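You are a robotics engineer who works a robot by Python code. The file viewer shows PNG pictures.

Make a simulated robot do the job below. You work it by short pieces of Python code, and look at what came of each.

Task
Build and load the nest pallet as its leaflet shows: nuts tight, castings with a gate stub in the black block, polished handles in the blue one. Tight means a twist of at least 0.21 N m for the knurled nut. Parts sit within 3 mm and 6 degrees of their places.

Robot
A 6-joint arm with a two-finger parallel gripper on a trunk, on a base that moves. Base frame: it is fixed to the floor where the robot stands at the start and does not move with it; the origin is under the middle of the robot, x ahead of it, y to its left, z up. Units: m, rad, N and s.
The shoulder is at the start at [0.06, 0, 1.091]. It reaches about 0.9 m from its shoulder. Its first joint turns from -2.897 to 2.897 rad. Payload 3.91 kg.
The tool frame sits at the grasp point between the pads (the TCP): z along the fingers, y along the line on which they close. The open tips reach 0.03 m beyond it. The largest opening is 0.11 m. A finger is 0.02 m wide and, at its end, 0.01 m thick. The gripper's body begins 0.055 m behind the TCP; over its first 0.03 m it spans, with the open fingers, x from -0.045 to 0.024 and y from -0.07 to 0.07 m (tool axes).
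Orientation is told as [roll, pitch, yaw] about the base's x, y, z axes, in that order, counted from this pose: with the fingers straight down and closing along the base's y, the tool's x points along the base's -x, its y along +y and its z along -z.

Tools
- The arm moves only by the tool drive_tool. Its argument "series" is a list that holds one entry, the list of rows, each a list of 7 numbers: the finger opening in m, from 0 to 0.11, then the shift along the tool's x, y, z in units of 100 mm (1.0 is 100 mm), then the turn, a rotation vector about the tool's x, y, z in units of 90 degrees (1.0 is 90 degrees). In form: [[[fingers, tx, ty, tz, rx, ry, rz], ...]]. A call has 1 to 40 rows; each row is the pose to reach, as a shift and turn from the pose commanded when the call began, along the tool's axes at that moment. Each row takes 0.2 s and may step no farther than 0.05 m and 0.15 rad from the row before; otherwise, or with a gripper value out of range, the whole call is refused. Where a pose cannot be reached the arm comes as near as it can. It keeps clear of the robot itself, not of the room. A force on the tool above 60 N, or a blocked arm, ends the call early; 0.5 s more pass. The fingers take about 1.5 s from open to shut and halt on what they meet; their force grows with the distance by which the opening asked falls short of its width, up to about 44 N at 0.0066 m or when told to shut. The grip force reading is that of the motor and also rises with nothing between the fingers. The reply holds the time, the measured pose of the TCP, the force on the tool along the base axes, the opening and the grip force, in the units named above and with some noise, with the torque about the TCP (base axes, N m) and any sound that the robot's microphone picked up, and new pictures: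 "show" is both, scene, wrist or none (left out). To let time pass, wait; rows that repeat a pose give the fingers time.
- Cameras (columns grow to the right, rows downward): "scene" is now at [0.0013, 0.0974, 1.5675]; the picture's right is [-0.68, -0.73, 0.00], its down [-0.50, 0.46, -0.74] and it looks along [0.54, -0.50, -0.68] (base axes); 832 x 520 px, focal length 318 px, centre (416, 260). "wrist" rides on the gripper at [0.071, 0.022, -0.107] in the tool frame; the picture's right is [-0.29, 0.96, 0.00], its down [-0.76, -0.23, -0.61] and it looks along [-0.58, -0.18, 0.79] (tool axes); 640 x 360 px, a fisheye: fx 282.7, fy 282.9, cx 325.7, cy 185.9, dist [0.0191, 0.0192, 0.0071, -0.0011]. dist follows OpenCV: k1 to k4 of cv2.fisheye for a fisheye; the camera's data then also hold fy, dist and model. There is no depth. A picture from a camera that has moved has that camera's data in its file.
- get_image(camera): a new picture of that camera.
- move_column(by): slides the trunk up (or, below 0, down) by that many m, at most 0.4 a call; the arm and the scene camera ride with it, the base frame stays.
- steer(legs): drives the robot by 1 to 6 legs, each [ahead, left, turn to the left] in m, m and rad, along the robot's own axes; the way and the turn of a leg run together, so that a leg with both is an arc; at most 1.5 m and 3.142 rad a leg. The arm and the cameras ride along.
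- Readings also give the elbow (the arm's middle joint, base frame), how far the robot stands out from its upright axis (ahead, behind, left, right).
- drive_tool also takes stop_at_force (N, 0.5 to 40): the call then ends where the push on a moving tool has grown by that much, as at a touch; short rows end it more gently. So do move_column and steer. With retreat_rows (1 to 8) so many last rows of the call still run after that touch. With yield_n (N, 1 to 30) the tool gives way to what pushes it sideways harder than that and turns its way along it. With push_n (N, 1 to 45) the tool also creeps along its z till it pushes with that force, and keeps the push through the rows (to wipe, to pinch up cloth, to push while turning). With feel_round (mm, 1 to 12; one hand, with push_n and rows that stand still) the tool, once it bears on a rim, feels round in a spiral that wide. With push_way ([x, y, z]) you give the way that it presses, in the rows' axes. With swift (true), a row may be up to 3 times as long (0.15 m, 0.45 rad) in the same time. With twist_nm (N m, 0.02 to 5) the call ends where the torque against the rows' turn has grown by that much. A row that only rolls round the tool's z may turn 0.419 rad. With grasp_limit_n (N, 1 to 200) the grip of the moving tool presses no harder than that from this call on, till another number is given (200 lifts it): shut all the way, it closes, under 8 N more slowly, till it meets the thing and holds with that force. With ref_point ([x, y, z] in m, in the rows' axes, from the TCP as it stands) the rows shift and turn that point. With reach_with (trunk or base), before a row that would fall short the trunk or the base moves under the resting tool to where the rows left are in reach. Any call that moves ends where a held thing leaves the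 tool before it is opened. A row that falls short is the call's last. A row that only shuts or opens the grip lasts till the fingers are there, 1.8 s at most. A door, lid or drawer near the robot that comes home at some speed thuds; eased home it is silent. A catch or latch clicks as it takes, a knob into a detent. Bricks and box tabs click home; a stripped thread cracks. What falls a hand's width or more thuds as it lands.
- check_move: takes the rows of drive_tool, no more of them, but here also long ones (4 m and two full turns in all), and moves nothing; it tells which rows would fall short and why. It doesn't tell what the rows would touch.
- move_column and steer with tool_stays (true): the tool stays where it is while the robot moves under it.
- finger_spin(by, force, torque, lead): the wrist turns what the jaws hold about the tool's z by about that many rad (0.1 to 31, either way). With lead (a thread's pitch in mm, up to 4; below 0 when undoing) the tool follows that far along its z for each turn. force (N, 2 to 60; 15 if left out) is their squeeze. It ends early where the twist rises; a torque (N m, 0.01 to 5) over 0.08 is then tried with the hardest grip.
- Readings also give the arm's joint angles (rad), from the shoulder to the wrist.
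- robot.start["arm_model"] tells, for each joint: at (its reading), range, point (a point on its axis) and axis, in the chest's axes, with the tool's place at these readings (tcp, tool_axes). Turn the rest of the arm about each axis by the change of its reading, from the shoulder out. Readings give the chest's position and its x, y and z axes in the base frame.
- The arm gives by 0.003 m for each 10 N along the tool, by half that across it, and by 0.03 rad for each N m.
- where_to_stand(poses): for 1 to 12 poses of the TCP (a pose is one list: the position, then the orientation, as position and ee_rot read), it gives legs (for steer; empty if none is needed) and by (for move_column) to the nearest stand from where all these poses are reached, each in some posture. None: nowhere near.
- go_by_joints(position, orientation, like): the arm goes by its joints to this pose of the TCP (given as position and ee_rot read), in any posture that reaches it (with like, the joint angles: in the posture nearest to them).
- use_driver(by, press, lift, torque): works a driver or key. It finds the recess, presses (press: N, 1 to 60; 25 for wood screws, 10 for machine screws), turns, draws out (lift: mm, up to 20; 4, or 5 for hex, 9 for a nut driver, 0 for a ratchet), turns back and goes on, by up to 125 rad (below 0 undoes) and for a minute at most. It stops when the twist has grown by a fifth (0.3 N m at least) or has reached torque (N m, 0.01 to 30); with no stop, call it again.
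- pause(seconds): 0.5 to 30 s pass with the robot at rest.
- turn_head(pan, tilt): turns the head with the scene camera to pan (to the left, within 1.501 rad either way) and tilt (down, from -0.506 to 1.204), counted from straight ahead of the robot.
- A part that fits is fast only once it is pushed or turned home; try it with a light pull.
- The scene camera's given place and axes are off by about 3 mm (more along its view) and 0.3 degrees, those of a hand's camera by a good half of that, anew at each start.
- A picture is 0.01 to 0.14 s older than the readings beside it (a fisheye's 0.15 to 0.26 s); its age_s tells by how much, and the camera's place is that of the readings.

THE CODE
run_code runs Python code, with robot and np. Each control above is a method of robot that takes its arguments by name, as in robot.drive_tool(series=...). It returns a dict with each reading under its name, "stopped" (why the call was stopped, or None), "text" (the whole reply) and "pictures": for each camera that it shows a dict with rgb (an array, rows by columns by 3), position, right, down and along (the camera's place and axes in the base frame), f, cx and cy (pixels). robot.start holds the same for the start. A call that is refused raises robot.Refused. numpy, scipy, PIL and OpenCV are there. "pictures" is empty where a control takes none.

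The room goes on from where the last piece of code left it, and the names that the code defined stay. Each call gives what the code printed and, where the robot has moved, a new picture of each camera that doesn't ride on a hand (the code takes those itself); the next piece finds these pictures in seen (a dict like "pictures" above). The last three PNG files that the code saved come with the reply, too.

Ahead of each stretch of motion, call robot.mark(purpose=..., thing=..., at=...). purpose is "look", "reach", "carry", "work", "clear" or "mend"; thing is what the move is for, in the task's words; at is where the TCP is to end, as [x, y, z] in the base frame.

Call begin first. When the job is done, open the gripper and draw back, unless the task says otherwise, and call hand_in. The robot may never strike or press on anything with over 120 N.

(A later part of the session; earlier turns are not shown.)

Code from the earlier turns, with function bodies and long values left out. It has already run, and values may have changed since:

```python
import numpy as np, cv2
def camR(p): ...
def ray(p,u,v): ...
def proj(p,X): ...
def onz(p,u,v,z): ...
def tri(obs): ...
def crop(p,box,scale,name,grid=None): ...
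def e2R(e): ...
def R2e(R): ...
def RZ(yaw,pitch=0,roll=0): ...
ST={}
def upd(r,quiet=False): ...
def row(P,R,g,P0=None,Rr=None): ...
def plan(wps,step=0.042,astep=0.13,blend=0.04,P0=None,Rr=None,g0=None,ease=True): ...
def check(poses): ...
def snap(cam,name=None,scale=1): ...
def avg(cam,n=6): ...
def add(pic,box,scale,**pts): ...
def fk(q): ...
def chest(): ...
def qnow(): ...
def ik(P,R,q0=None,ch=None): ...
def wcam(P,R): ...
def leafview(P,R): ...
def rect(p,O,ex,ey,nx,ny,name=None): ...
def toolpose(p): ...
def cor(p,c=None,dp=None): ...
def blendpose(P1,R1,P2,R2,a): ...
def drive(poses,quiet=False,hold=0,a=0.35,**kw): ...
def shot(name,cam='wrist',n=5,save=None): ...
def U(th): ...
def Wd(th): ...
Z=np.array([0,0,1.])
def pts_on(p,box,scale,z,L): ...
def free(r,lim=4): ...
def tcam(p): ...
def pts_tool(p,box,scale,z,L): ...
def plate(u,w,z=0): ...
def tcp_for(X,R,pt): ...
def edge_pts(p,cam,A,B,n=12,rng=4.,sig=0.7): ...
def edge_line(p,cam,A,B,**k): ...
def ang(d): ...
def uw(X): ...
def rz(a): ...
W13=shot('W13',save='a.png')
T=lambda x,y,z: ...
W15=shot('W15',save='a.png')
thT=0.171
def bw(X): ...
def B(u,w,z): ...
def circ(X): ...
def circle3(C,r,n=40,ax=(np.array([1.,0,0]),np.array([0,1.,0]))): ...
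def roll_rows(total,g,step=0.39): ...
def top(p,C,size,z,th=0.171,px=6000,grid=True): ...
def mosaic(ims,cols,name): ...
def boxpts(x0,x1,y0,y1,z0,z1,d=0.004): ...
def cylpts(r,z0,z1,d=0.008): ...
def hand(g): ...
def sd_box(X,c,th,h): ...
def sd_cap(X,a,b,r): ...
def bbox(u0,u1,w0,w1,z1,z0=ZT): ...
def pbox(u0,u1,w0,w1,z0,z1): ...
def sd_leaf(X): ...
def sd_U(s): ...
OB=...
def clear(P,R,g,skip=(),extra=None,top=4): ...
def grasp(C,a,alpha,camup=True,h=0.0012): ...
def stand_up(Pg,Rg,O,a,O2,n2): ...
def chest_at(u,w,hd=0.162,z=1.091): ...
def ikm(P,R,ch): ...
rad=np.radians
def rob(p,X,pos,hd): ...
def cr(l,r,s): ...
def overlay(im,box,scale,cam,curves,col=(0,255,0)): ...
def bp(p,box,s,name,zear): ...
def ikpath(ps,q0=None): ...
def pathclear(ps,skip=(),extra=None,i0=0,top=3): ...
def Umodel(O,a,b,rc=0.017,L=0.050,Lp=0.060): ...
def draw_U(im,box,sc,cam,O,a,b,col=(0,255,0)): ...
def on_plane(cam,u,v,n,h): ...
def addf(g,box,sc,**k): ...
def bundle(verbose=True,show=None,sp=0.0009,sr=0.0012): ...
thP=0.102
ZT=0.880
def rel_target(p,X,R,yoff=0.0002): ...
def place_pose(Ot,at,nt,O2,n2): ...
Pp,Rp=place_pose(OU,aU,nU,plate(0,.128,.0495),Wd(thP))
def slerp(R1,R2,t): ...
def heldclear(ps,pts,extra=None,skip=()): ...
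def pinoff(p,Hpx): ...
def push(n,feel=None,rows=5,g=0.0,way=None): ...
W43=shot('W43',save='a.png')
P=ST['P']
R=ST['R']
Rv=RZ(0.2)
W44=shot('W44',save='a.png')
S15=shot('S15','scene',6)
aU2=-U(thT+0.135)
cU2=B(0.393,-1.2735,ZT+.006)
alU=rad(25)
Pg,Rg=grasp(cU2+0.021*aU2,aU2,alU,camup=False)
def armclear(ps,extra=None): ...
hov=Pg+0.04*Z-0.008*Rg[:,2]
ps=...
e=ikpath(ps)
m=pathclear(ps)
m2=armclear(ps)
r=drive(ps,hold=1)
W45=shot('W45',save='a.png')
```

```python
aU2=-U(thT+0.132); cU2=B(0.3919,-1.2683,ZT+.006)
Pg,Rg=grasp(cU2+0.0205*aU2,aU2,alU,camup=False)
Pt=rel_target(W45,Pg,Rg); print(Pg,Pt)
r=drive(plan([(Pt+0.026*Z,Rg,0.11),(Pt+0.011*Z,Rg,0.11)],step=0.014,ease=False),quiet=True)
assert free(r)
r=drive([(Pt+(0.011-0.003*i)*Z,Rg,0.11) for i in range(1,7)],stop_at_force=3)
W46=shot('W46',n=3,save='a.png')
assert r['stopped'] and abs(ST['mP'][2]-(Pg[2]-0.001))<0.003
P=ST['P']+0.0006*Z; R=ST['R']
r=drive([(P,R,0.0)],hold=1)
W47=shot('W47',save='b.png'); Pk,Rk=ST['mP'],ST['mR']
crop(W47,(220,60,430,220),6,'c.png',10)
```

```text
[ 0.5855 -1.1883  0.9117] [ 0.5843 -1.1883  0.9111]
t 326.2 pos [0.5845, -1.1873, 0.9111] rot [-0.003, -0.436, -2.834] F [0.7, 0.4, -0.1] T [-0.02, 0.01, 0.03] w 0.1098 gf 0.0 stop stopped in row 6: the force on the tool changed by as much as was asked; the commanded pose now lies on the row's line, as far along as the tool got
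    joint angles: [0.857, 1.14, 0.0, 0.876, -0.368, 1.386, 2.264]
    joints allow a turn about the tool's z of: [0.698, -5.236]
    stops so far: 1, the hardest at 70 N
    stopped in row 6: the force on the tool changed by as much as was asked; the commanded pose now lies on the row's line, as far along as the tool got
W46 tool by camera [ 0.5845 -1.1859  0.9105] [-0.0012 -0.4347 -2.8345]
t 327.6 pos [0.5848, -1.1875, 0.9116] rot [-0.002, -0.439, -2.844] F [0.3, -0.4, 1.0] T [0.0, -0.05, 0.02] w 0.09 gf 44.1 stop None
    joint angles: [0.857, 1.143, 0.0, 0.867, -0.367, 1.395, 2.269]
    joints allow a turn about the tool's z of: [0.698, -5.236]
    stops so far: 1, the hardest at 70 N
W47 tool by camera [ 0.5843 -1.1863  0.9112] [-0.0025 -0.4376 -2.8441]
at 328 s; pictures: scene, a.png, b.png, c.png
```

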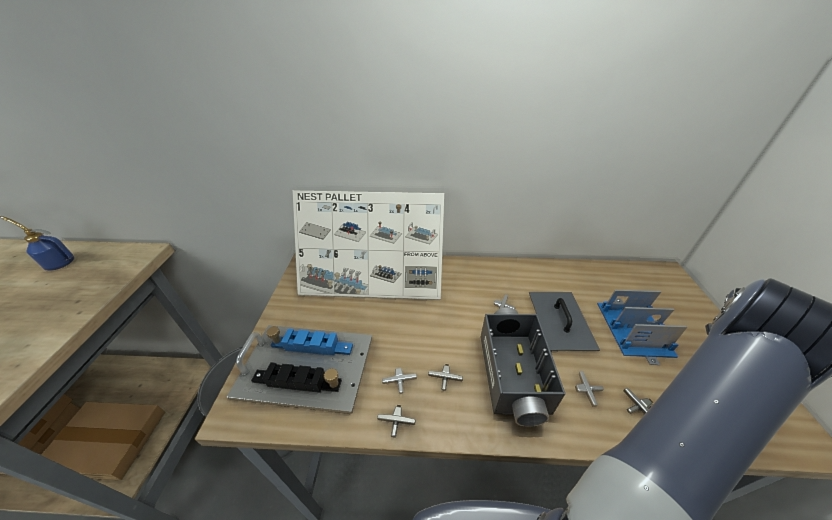

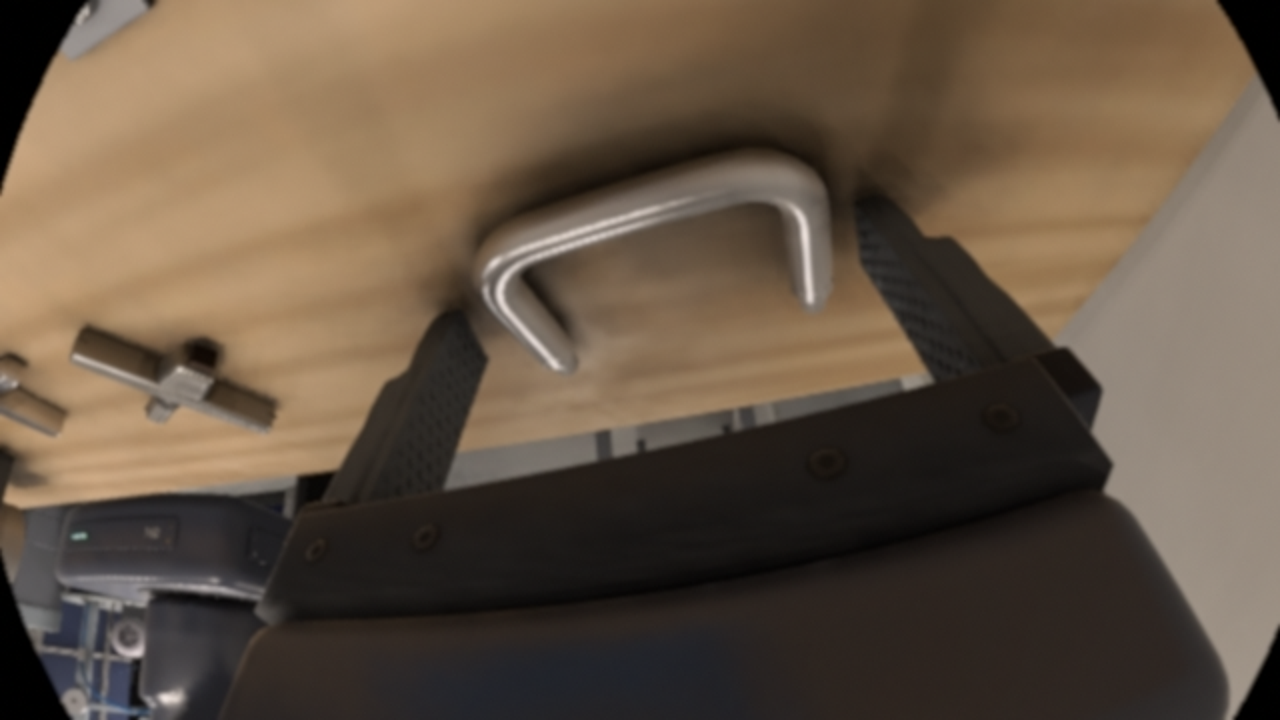

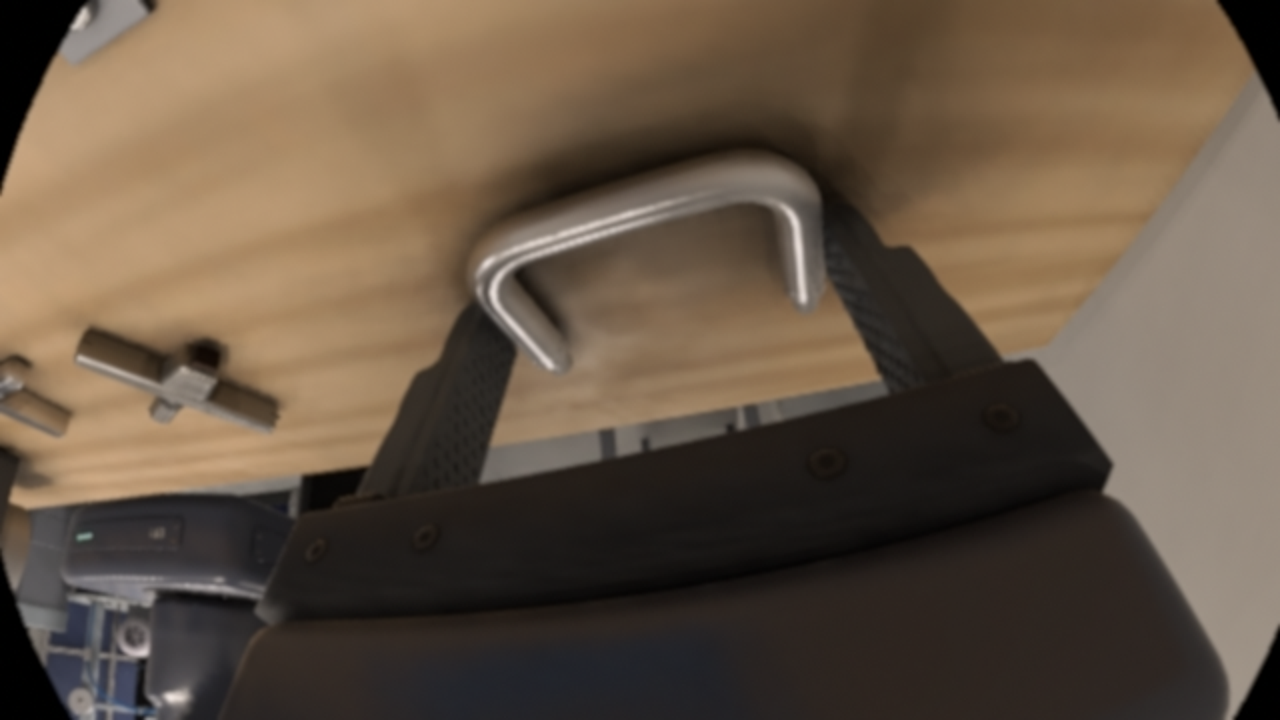

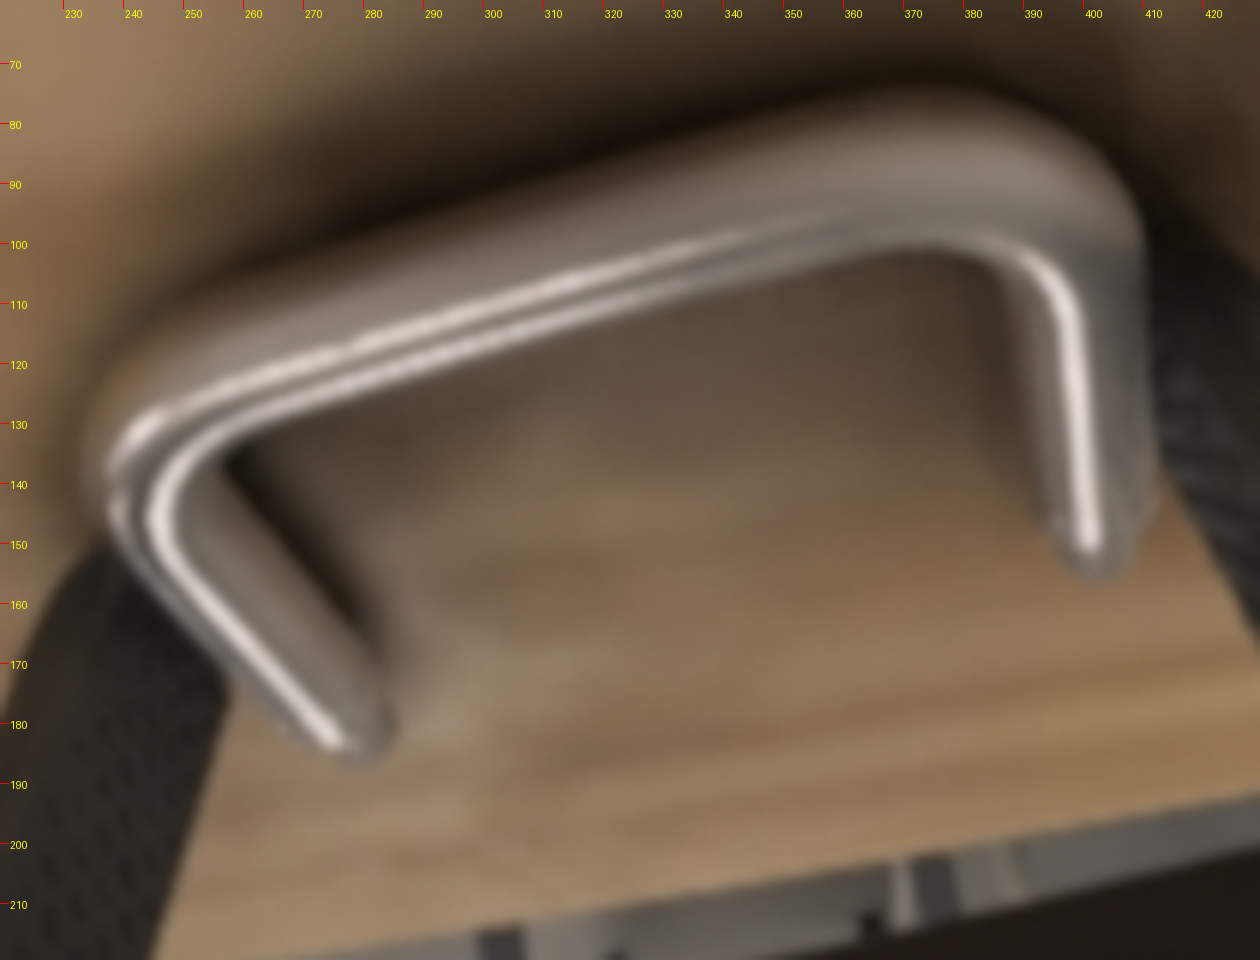

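```python
Rk=blendpose(Pk,Rk,Pk,toolpose(W47)[1],0.5)[1]
nU=Rk.T@Z; hU=-0.0246; c=tcam(W47)
PINPX=((360,732),(1098,546))
tp=[on_plane(c,220+x/6-.5,60+y/6-.5,nU,hU) for x,y in PINPX]; print(tp,np.linalg.norm(tp[0]-tp[1]))
bU=np.array([0,1.,0]); bU-=nU*(bU@nU); bU/=np.linalg.norm(bU); aU=np.cross(bU,nU); aU*=np.sign(-aU[0])
OU=np.mean(tp,0)-0.0572*aU; print(OU,(tp[0]-tp[1])@aU)
Pp,Rp=place_pose(OU,aU,nU,plate(0,-.128,.0505),-Wd(thP)); print(Pp,R2e(Rp))
P=ST['P'];R=ST['R']
ps=plan([(P+0.09*Z,R,0.0),(B(0.385,-1.05,1.075),slerp(R,Rp,0.25),0.0),(B(0.40,-0.72,1.075),slerp(R,Rp,0.65),0.0),(Pp+0.085*Z-0.02*Wd(thP),slerp(R,Rp,0.95),0.0),(Pp+0.024*Z,Rp,0.0)],step=0.044,astep=0.13,blend=0.04)
e=ikpath(ps); m=pathclear([(p,r_,0.09) for p,r_,g in ps],i0=1); m2=armclear(ps+[(Pp,Rp,0)]); print(len(ps),clear(Pp,Rp,.11))
Upts=np.array([OU+s*.04*bU+t*aU for s in(-1,0,1) for t in ((0,.02,.04,.06) if s else (0,))])
m3=heldclear(ps,Upts)
rc=check(ps)
assert e<1e-3 and m>0.015 and m2>0.01 and m3>0.012 and 'every row' in rc['text']
robot.mark(purpose='carry',thing='carry handle',at=list(map(float,Pp)))
r=drive(ps,hold=1)
W48=shot('W48',save='a.png'); crop(W48,(220,60,430,220),6,'c.png',10)
```

```text
[array([-0.0245, -0.0396,  0.0387]), array([-0.024 ,  0.0401,  0.0383])] 0.07969012829604871
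[0.0276 0.0003 0.0142] 0.0006094662922957946
[ 0.498  -0.4252  0.9254] [-0.      1.1325 -1.4668]
ik err 0.0 min [-0.31  0.26  0.85 -0.36  0.93  0.46] max [0.85 1.11 1.97 1.72 1.52 2.26] max step 0.2
clear [(0.0183, 'tips', 'nutF', 22), (0.0264, 'tips', 'nutF', 21), (0.0338, 'tips', 'plate', 22)]
arm [(0.0395, 'box', 23), (0.0506, 'box', 22)]
23 [(0.0098, 'tips', 'plate'), (0.0183, 'tips', 'nutF'), (0.0202, 'fing', 'plate'), (0.0226, 'tips', 'table')]
held [(0.0145, 'plate', 22), (0.025, 'nutF', 22), (0.0273, 'table', 22), (0.0279, 'plate', 21)]
every row is in reach
t 333.3 pos [0.4992, -0.4245, 0.947] rot [-0.004, 1.125, -1.472] F [-0.4, 0.0, -0.9] T [0.0, -0.02, 0.01] w 0.0895 gf 44.4 stop None
    joint angles: [-0.304, 0.845, 0.0, 1.878, 1.719, 1.018, 0.461]
    joints allow a turn about the tool's z of: [2.443, -3.316]
    stops so far: 1, the hardest at 70 N
W48 tool by camera [ 0.4975 -0.4244  0.947 ] [-0.005   1.127  -1.4714]
at 333 s; pictures: scene, a.png, c.png
```

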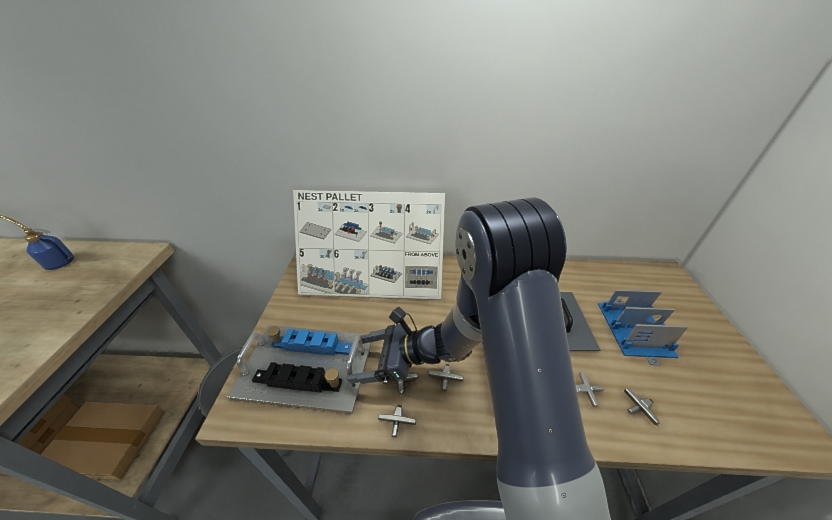

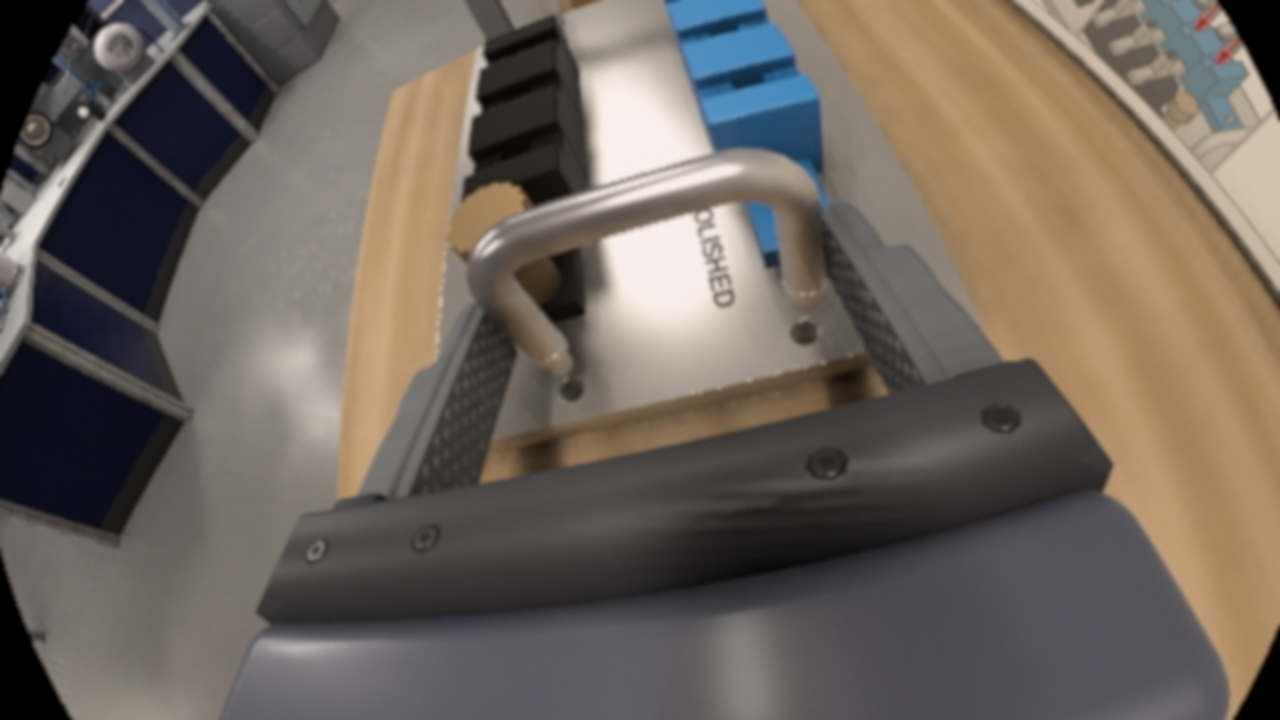

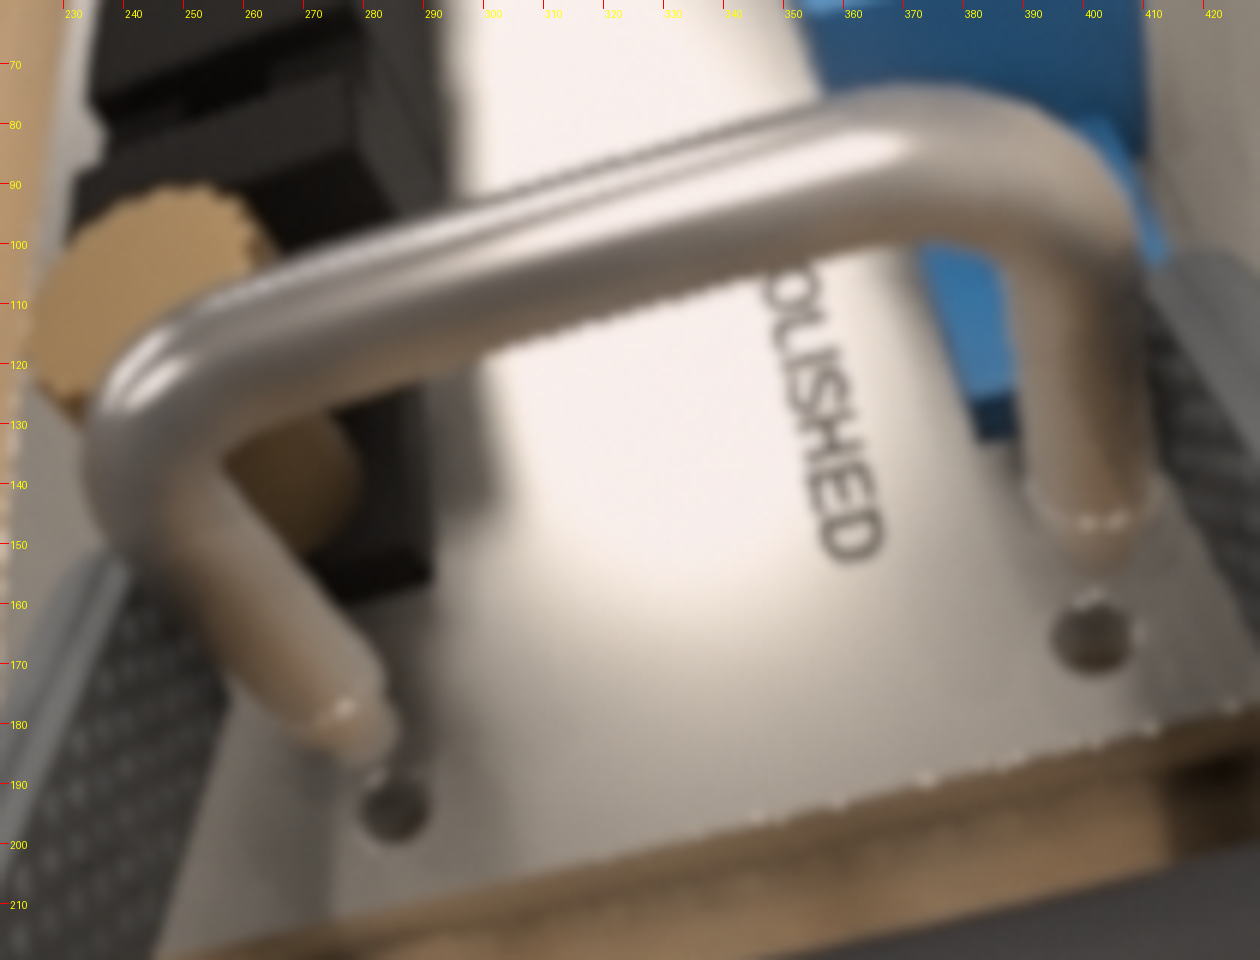

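```python
def pinoff(p,Hpx,z=0.8935):
    Pc,Rc=toolpose(p)
    pins=uw(np.array([Pc+Rc@on_plane(tcam(p),220+x/6-.5,60+y/6-.5,nU,hU) for x,y in PINPX]))
    H=uw(pts_on(p,(220,60),6,z,Hpx)); print('pins',pins,'holes',H,np.linalg.norm(H[0]-H[1])); return H-pins
d=pinoff(W48,[(394,808),(1093,636)]); print(d)
dm=d.mean(0); assert np.abs(dm[:2]).max()<0.006
R=blendpose(Pp,ST['R'],Pp,ST['R']@ST['mR'].T@Rp,0.7)[1]
tipt=OU+0.06*aU
P=ST['P']+ST['R']@tipt-R@tipt+dm[0]*U(thP)+dm[1]*Wd(thP)
dz=-dm[2]-0.0035-0.004; print(dz)
r=drive([(P-0.4*dz*Z,R,0.0),(P-0.8*dz*Z,R,0.0),(P-dz*Z,R,0.0)],hold=1)
W49=shot('W49'); crop(W49,(220,60,430,220),6,'c.png',10)
```

```text
pins [[-0.0403 -0.1273  0.9084]
 [ 0.0394 -0.1273  0.9088]] holes [[-0.0427 -0.1292  0.8935]
 [ 0.038  -0.1289  0.8935]] 0.08061679411906168
[[-0.0024 -0.0019 -0.0149]
 [-0.0014 -0.0016 -0.0153]]
0.007602740041505969
t 334.2 pos [0.4972, -0.4271, 0.9388] rot [0.012, 1.133, -1.458] F [0.6, -0.6, -0.6] T [0.01, 0.01, 0.01] w 0.0895 gf 44.1 stop None
    joint angles: [-0.298, 0.871, 0.0, 1.887, 1.74, 1.031, 0.415]
    joints allow a turn about the tool's z of: [2.443, -3.316]
    stops so far: 1, the hardest at 70 N
W49 tool by camera [ 0.4969 -0.4278  0.9389] [ 0.0115  1.1363 -1.4581]
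at 334 s; pictures: scene, c.png
```

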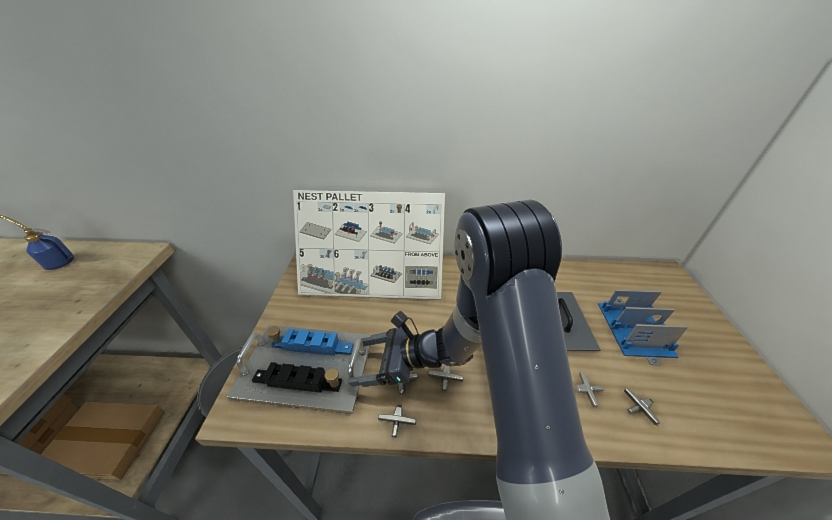

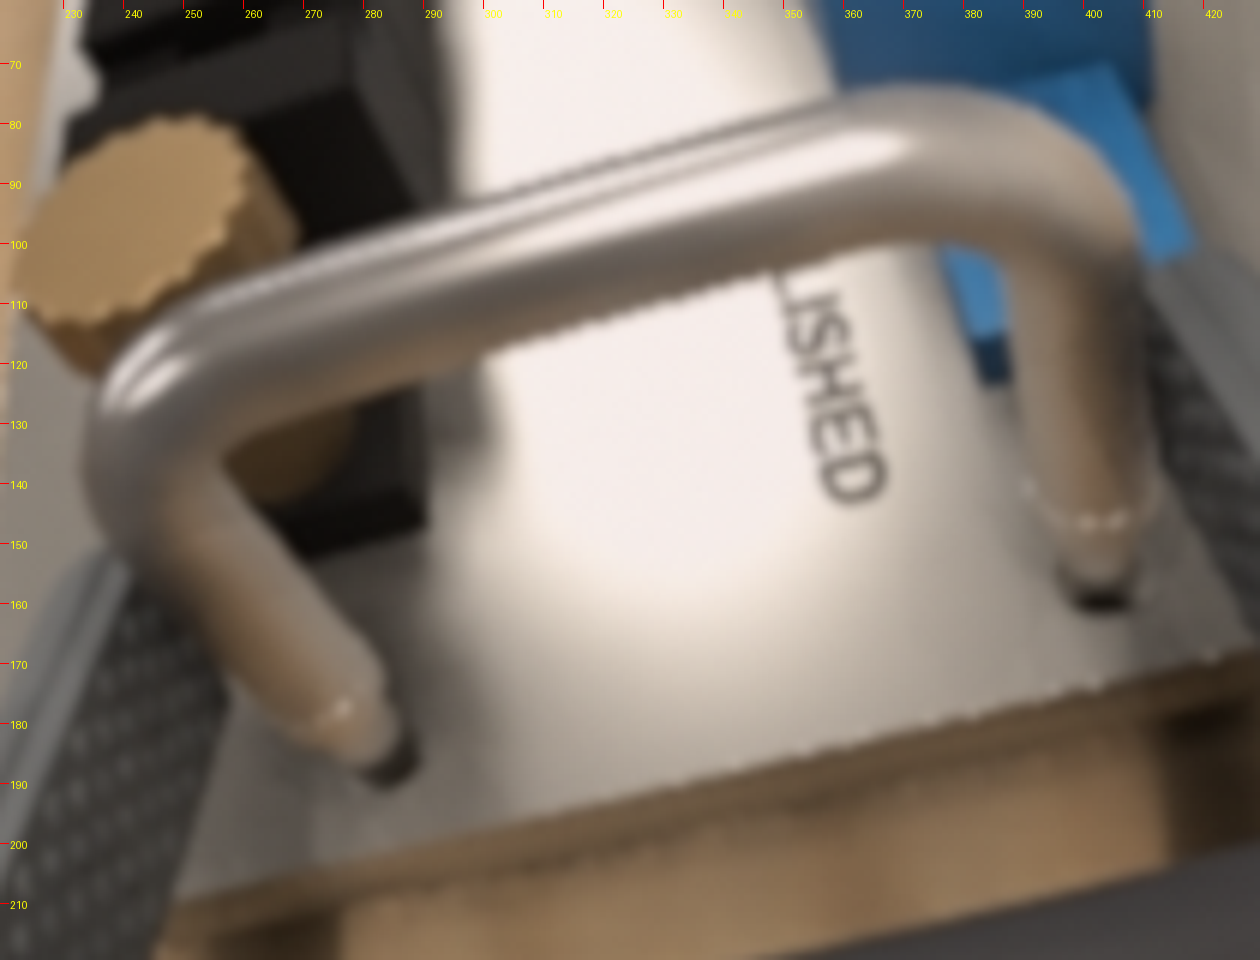

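```python
d=pinoff(W49,[(382,751),(1101,576)],z=0.894); print(d)
dm=d.mean(0)
assert np.abs(dm[:2]).max()<0.0012
robot.mark(purpose='work',thing='carry handle',at=list(map(float,Pp)))
r=push(15,feel=2)
W50=shot('W50',save='a.png'); crop(W50,(220,60,430,220),6,'c.png',10)
```

```text
pins [[-0.041  -0.1303  0.9002]
 [ 0.0387 -0.1304  0.9012]] holes [[-0.041  -0.1295  0.894 ]
 [ 0.0391 -0.1296  0.894 ]] 0.08001340269780806
[[ 0.      0.0008 -0.0062]
 [ 0.0004  0.0008 -0.0072]]
t 337.1 pos [0.4974, -0.4279, 0.9244] rot [-0.018, 1.139, -1.488] F [-0.4, -0.8, 2.4] T [-0.01, -0.04, -0.04] w 0.0895 gf 44.7 stop stopped in row 5: it sank and bears again, or is held from two sides; the commanded pose is now the measured one
    mean force: [1.25, 0.11, 2.97]
    joint angles: [-0.297, 0.915, 0.0, 1.869, 1.751, 1.042, 0.396]
    joints allow a turn about the tool's z of: [2.618, -3.316]
    the tool went since the first touch: [0.0009, 0.0001, -0.0006]
    heard: snap
    stops so far: 1, the hardest at 70 N
    stopped in row 5: it sank and bears again, or is held from two sides; the commanded pose is now the measured one
W50 tool by camera [ 0.4962 -0.427   0.9275] [-0.0191  1.14   -1.4874]
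at 337 s; pictures: scene, a.png, c.png
```

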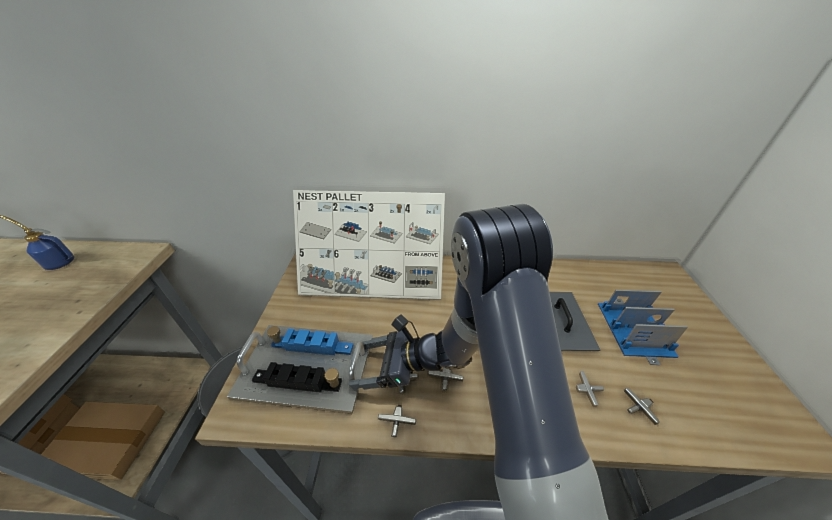

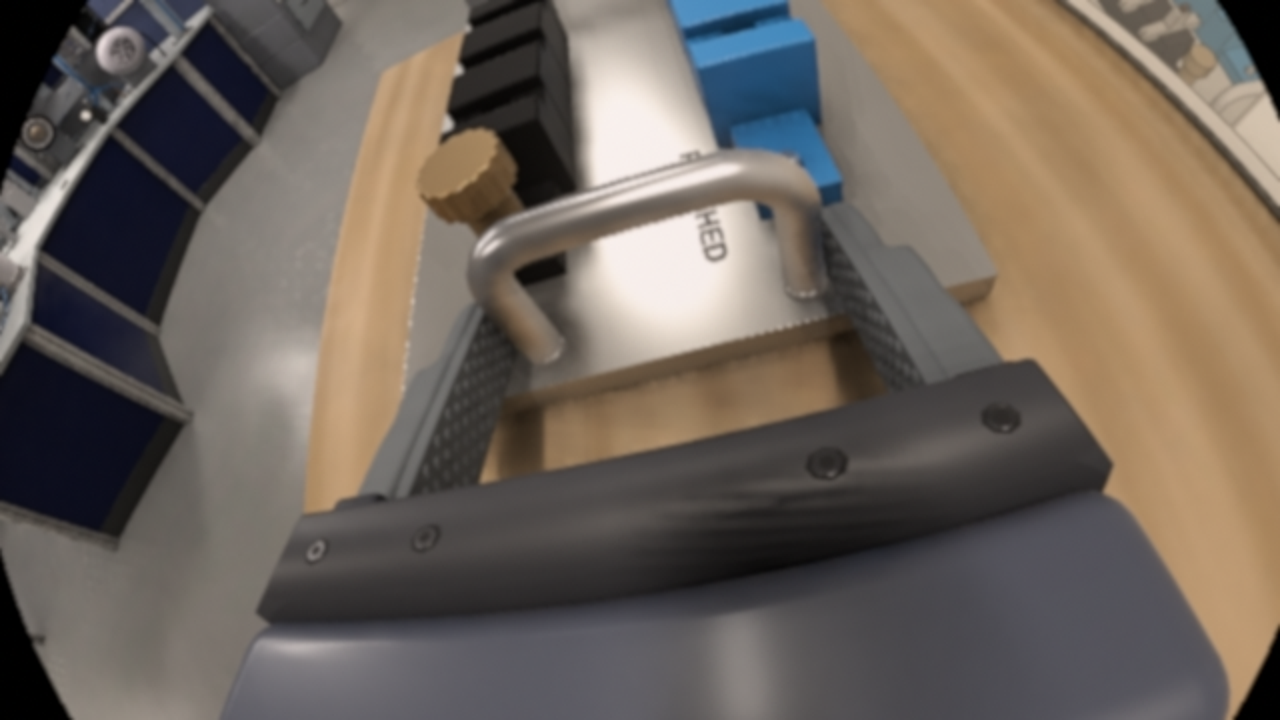

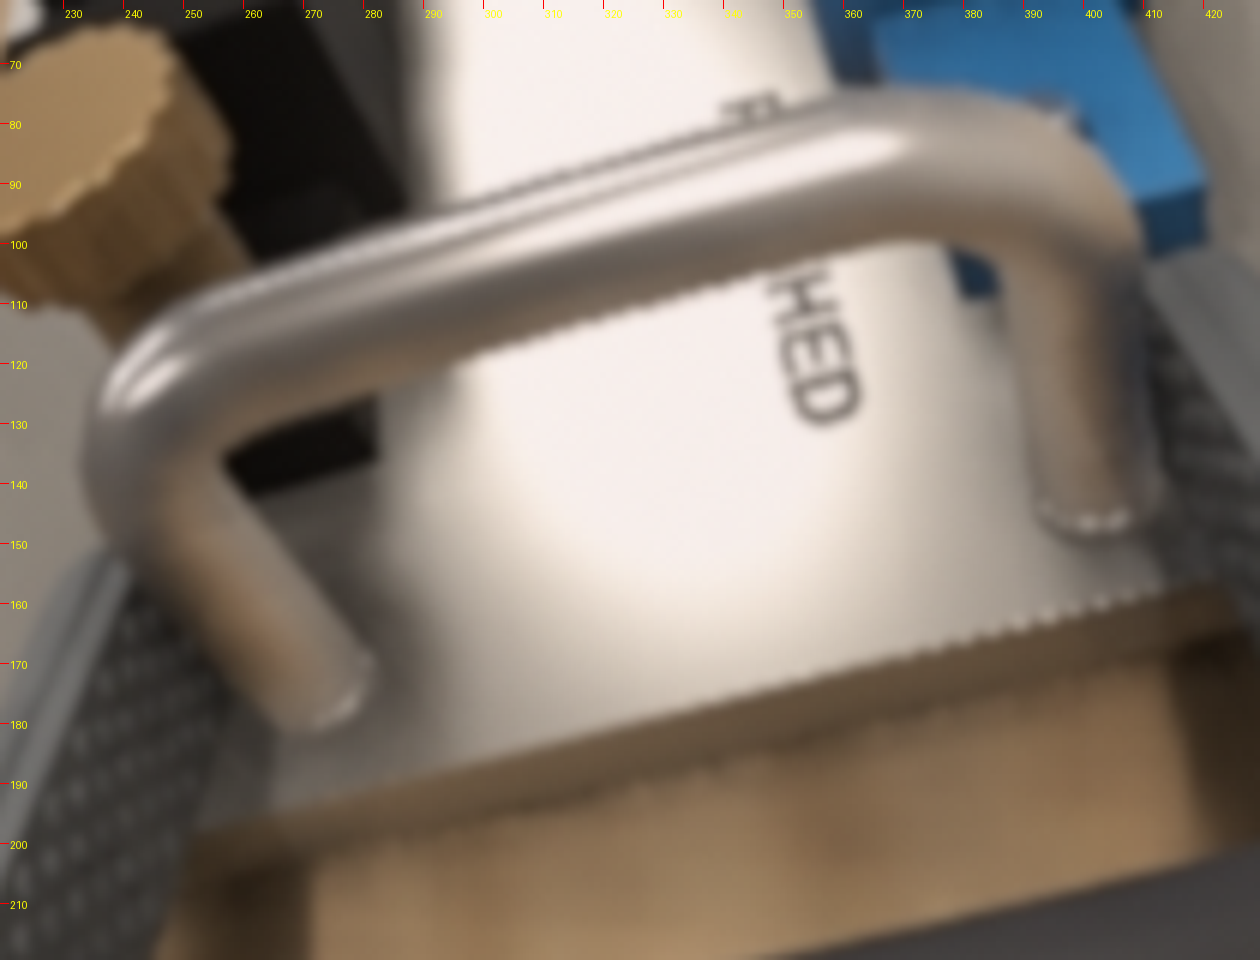

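```python
P=ST['P'];R=ST['R']
r=drive([(P+0.002*Z,R,0.0),(P+0.004*Z,R,0.0)],stop_at_force=4)
print('rose',ST['mP'][2]-P[2])
OB['UR']=sd_U(-1)
CR=dict(A=cr('Al','Ar','As'),B=cr('Bl','Br','Bs'),C=cr('Cl','Cr','Cs'),F=cr('Fl','Fr','Fs'),E=cr('Et','Eb','Es'))
CR['D']=(B(0.641,-0.849,ZT+.006),-Wd(thT-0.37))
sk=[('tips','table'),('fing','table')]
for al in (35,40,45,50):
    print('alpha',al)
    for k in 'ABCDF':
        c,a=CR[k]; Pg,Rg=grasp(c-0.0205*a,a,rad(al)); print('  ',k,clear(Pg,Rg,.035,skip=sk,top=2))
    for u in (-.047,.047):
        for w in (.04,0,-.04):
            Pp_,Rp_=stand_up(Pg,Rg,c,a,plate(u,w,.037),-Wd(thP)); print('     ',u,w,clear(Pp_,Rp_,.026,top=3))
a=crop(W15,(110,150,250,260),8,'a.png',10)
crop(W46,(20,150,160,230),8,'b.png',10)
crop(W13,(545,15,640,145),8,'c.png',10)
```

```text
t 338.1 pos [0.4974, -0.4279, 0.9244] rot [-0.018, 1.139, -1.488] F [-1.1, 0.5, -1.6] T [0.03, -0.03, 0.0] w 0.0895 gf 44.3 stop stopped in row 2: the force on the tool changed by as much as was asked; the commanded pose now lies on the row's line, as far along as the tool got
    joint angles: [-0.295, 0.915, 0.0, 1.871, 1.752, 1.042, 0.394]
    joints allow a turn about the tool's z of: [2.618, -3.316]
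    stops so far: 1, the hardest at 70 N
    stopped in row 2: the force on the tool changed by as much as was asked; the commanded pose now lies on the row's line, as far along as the tool got
rose 0.0
alpha 35
   A [(0.0327, 'body', 'UR'), (0.0484, 'body', 'table')]
   B [(0.006, 'body', 'UR'), (0.0403, 'body', 'plate')]
   C [(0.0081, 'body', 'box'), (0.0426, 'wrist', 'box')]
   D [(0.013, 'wrist', 'leaf'), (0.0426, 'fing', 'stubB')]
   F [(0.0409, 'body', 'rack'), (0.0474, 'body', 'rackb')]
      -0.047 0.04 [(0.003, 'tips', 'black'), (0.0085, 'cam', 'nutF'), (0.0121, 'cam', 'UR')]
      -0.047 0 [(0.003, 'tips', 'black'), (0.014, 'fing', 'black'), (0.0234, 'cam', 'UR')]
      -0.047 -0.04 [(0.003, 'tips', 'black'), (0.0045, 'fing', 'nutF'), (0.0092, 'tips', 'nutF')]
      0.047 0.04 [(-0.0055, 'cam', 'UR'), (0.003, 'tips', 'blue'), (0.014, 'fing', 'blue')]
      0.047 0 [(0.003, 'tips', 'blue'), (0.014, 'fing', 'blue'), (0.0141, 'cam', 'UR')]
      0.047 -0.04 [(0.003, 'tips', 'blue'), (0.0143, 'fing', 'blue'), (0.0204, 'body', 'UR')]
alpha 40
   A [(0.0327, 'body', 'UR'), (0.0414, 'body', 'table')]
   B [(0.0061, 'body', 'UR'), (0.0337, 'body', 'plate')]
   C [(0.0062, 'body', 'box'), (0.0385, 'wrist', 'box')]
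   D [(-0.0019, 'wrist', 'leaf'), (0.0414, 'body', 'table')]
   F [(0.0348, 'body', 'rack'), (0.0406, 'body', 'rackb')]
      -0.047 0.04 [(0.004, 'tips', 'black'), (0.0143, 'cam', 'nutF'), (0.0166, 'fing', 'black')]
      -0.047 0 [(0.004, 'tips', 'black'), (0.0166, 'fing', 'black'), (0.0262, 'cam', 'UR')]
      -0.047 -0.04 [(0.004, 'tips', 'black'), (0.0065, 'fing', 'nutF'), (0.0096, 'tips', 'nutF')]
      0.047 0.04 [(0.004, 'tips', 'blue'), (0.0076, 'cam', 'UR'), (0.0166, 'fing', 'blue')]
      0.047 0 [(0.004, 'tips', 'blue'), (0.0166, 'fing', 'blue'), (0.021, 'cam', 'UR')]
      0.047 -0.04 [(0.004, 'tips', 'blue'), (0.017, 'fing', 'blue'), (0.0283, 'body', 'UR')]
alpha 45
   A [(0.0327, 'body', 'UR'), (0.0341, 'body', 'table')]
   B [(0.0062, 'body', 'UR'), (0.0273, 'body', 'plate')]
   C [(0.0053, 'body', 'box'), (0.0341, 'body', 'table')]
   D [(-0.0017, 'wrist', 'leaf'), (0.0336, 'body', 'leaf')]
   F [(0.0288, 'body', 'rack'), (0.0338, 'body', 'rackb')]
      -0.047 0.04 [(0.0052, 'tips', 'black'), (0.0193, 'fing', 'black'), (0.0257, 'cam', 'nutF')]
      -0.047 0 [(0.0052, 'tips', 'black'), (0.0193, 'fing', 'black'), (0.033, 'cam', 'UR')]
      -0.047 -0.04 [(0.0052, 'tips', 'black'), (0.0088, 'fing', 'nutF'), (0.0108, 'tips', 'nutF')]
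      0.047 0.04 [(0.0052, 'tips', 'blue'), (0.0193, 'fing', 'blue'), (0.0224, 'cam', 'UR')]
      0.047 0 [(0.0052, 'tips', 'blue'), (0.0193, 'fing', 'blue'), (0.0293, 'cam', 'UR')]
      0.047 -0.04 [(0.0052, 'tips', 'blue'), (0.0196, 'fing', 'blue'), (0.0362, 'body', 'UR')]
alpha 50
   A [(0.0266, 'body', 'table'), (0.0328, 'body', 'UR')]
   B [(0.0063, 'body', 'UR'), (0.0214, 'body', 'plate')]
   C [(0.0053, 'body', 'box'), (0.0266, 'body', 'table')]
   D [(-0.0017, 'wrist', 'leaf'), (0.0254, 'body', 'leaf')]
   F [(0.0254, 'body', 'rack'), (0.0266, 'body', 'table')]
      -0.047 0.04 [(0.0064, 'tips', 'black'), (0.0219, 'fing', 'black'), (0.0384, 'cam', 'nutF')]
      -0.047 0 [(0.0064, 'tips', 'black'), (0.0219, 'fing', 'black'), (0.0411, 'fing', 'nutF')]
      -0.047 -0.04 [(0.0064, 'tips', 'black'), (0.0105, 'fing', 'nutF'), (0.0125, 'tips', 'nutF')]
      0.047 0.04 [(0.0064, 'tips', 'blue'), (0.0219, 'fing', 'blue'), (0.028, 'tips', 'nutB')]
      0.047 0 [(0.0064, 'tips', 'blue'), (0.0219, 'fing', 'blue'), (0.0392, 'cam', 'UR')]
      0.047 -0.04 [(0.0064, 'tips', 'blue'), (0.0222, 'fing', 'blue'), (0.0439, 'tips', 'plate')]
at 338 s; pictures: scene, a.png, b.png, c.png
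```

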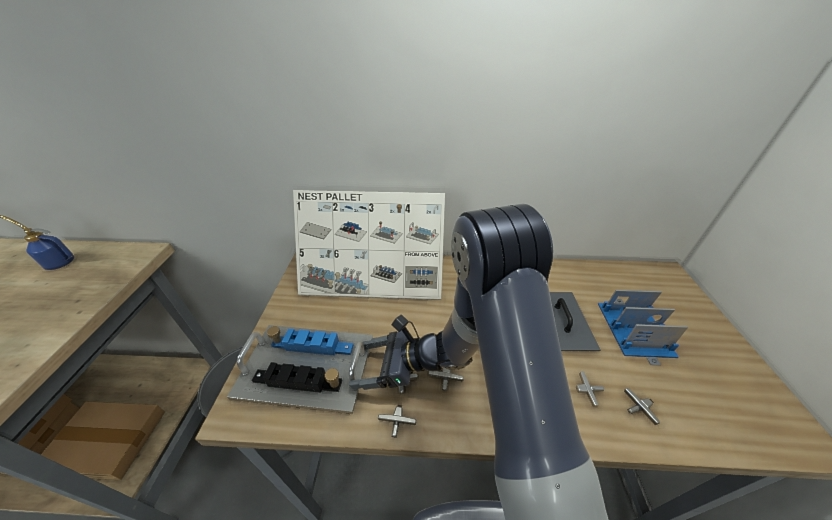

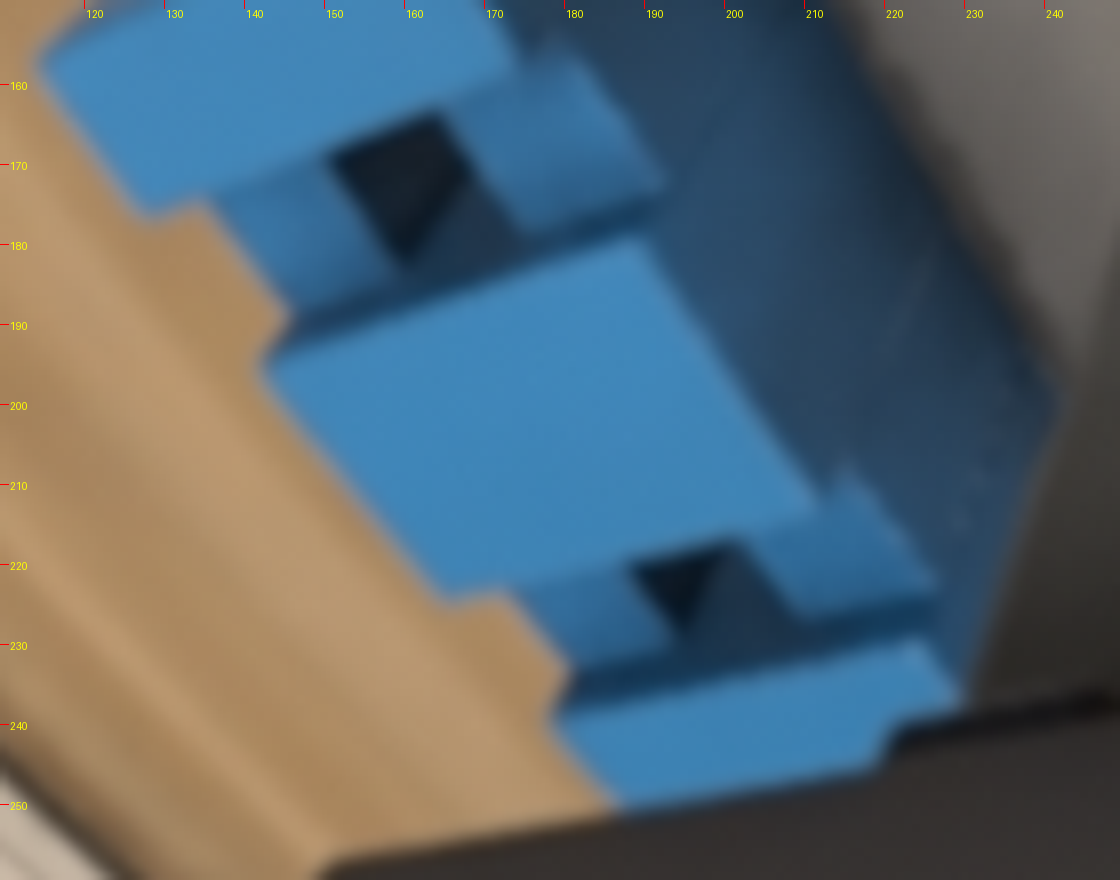

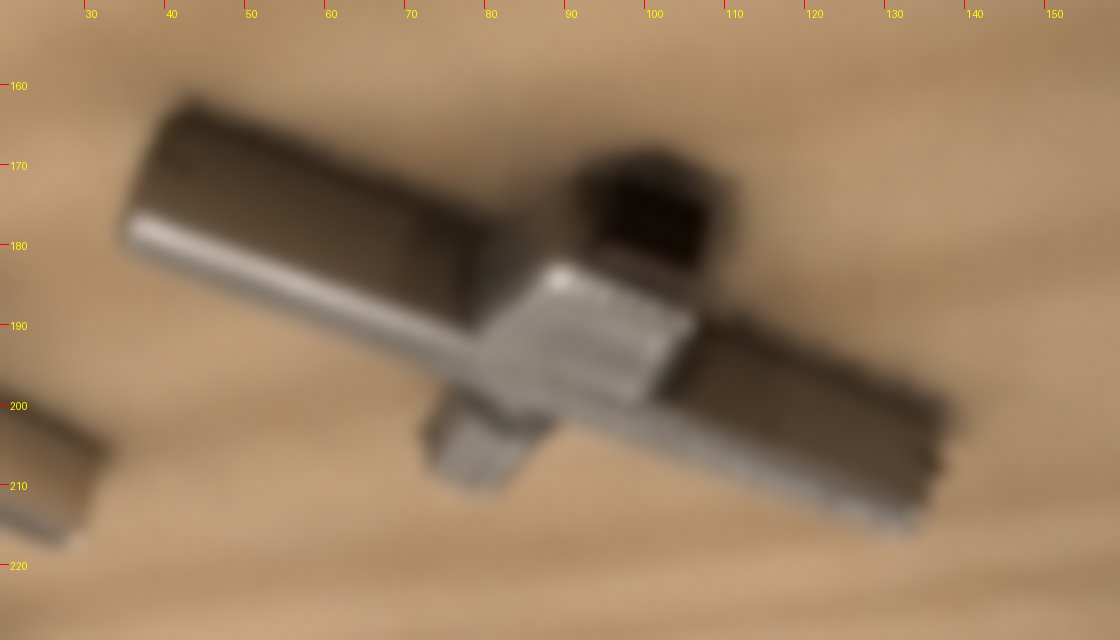

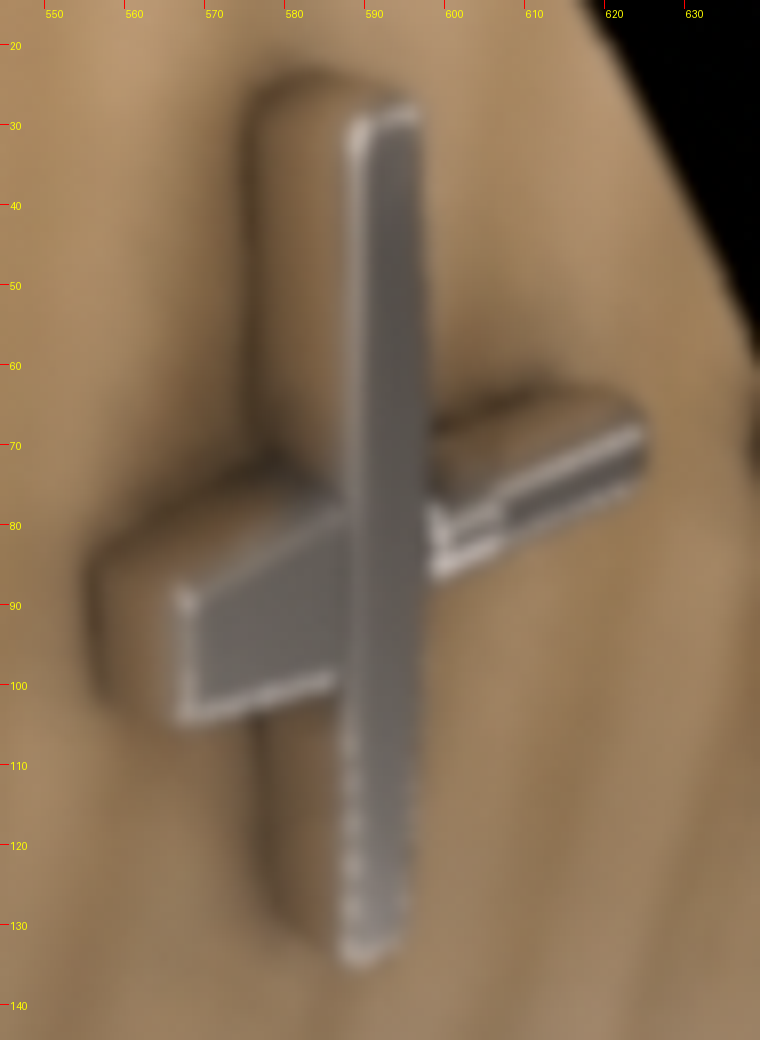

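```python
print('rail corners',pts_tool(W44,(0,0),2,-0.055,[(303,517),(1033,360)]))
def hub_grasp(c,a,al,d=0.0205,h=0.001): return grasp(c-d*a,a,rad(al),h=h)
P=ST['P'];R=ST['R']
robot.mark(purpose='clear',thing='carry handle',at=list(map(float,P-0.03*R[:,2]+0.04*Z)))
r=drive([(P,R,0.11)],quiet=True)
c,a=CR['A']; Pg,Rg=hub_grasp(c,a,45)
hov=Pg+0.04*Z
ps=plan([(P-0.045*R[:,2]+0.02*Z,R,0.11),(B(0.37,-0.585,1.0),slerp(R,Rg,0.5),0.06),(hov,Rg,0.036)],step=0.04,astep=0.14,blend=0.025)
e=ikpath(ps); m=pathclear(ps,i0=1); m2=armclear(ps); print(len(ps),clear(*ps[0]))
assert e<1e-3 and m>0.008 and m2>0.01
robot.mark(purpose='reach',thing='casting with a gate stub',at=list(map(float,Pg)))
r=drive(ps,hold=1)
W51=shot('W51',save='a.png')
def topc(p,c,a,z,size=0.10,px=9000):
    """view from above about c, the stem pointing down the picture"""
    return top(p,c,size,z,th=np.arctan2(-a[1],-a[0]),px=px)
topc(W51,c,a,ZT+0.012).save('b.png')
```

```text
rail corners [[ 0.0203 -0.0575 -0.055 ]
 [ 0.0202  0.0567 -0.055 ]]
ik err 0.0 min [-0.44  0.72  1.49  0.37  1.05  0.37] max [-0.16  0.87  1.93  1.71  1.51  0.58] max step 0.18
clear [(0.0273, 'wrist', 'box', 1), (0.0322, 'tips', 'UR', 1), (0.0366, 'wrist', 'box', 2)]
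arm [(0.0282, 'box', 1), (0.0294, 'box', 0)]
15 [(0.0116, 'tips', 'UR'), (0.0173, 'wrist', 'box'), (0.024, 'tips', 'plate'), (0.027, 'fing', 'UR')]
t 342.4 pos [0.4423, -0.5167, 0.9502] rot [0.002, 0.783, 0.08] F [-1.1, -0.2, -0.4] T [0.01, -0.01, 0.0] w 0.0362 gf 0.1 stop None
    joint angles: [-0.431, 0.855, 0.0, 1.492, 0.363, 1.508, 0.363]
    joints allow a turn about the tool's z of: [2.618, -3.316]
    stops so far: 1, the hardest at 70 N
W51 tool by camera [ 0.4426 -0.5165  0.9501] [0.0038 0.7844 0.0795]
at 342 s; pictures: scene, a.png, b.png
```

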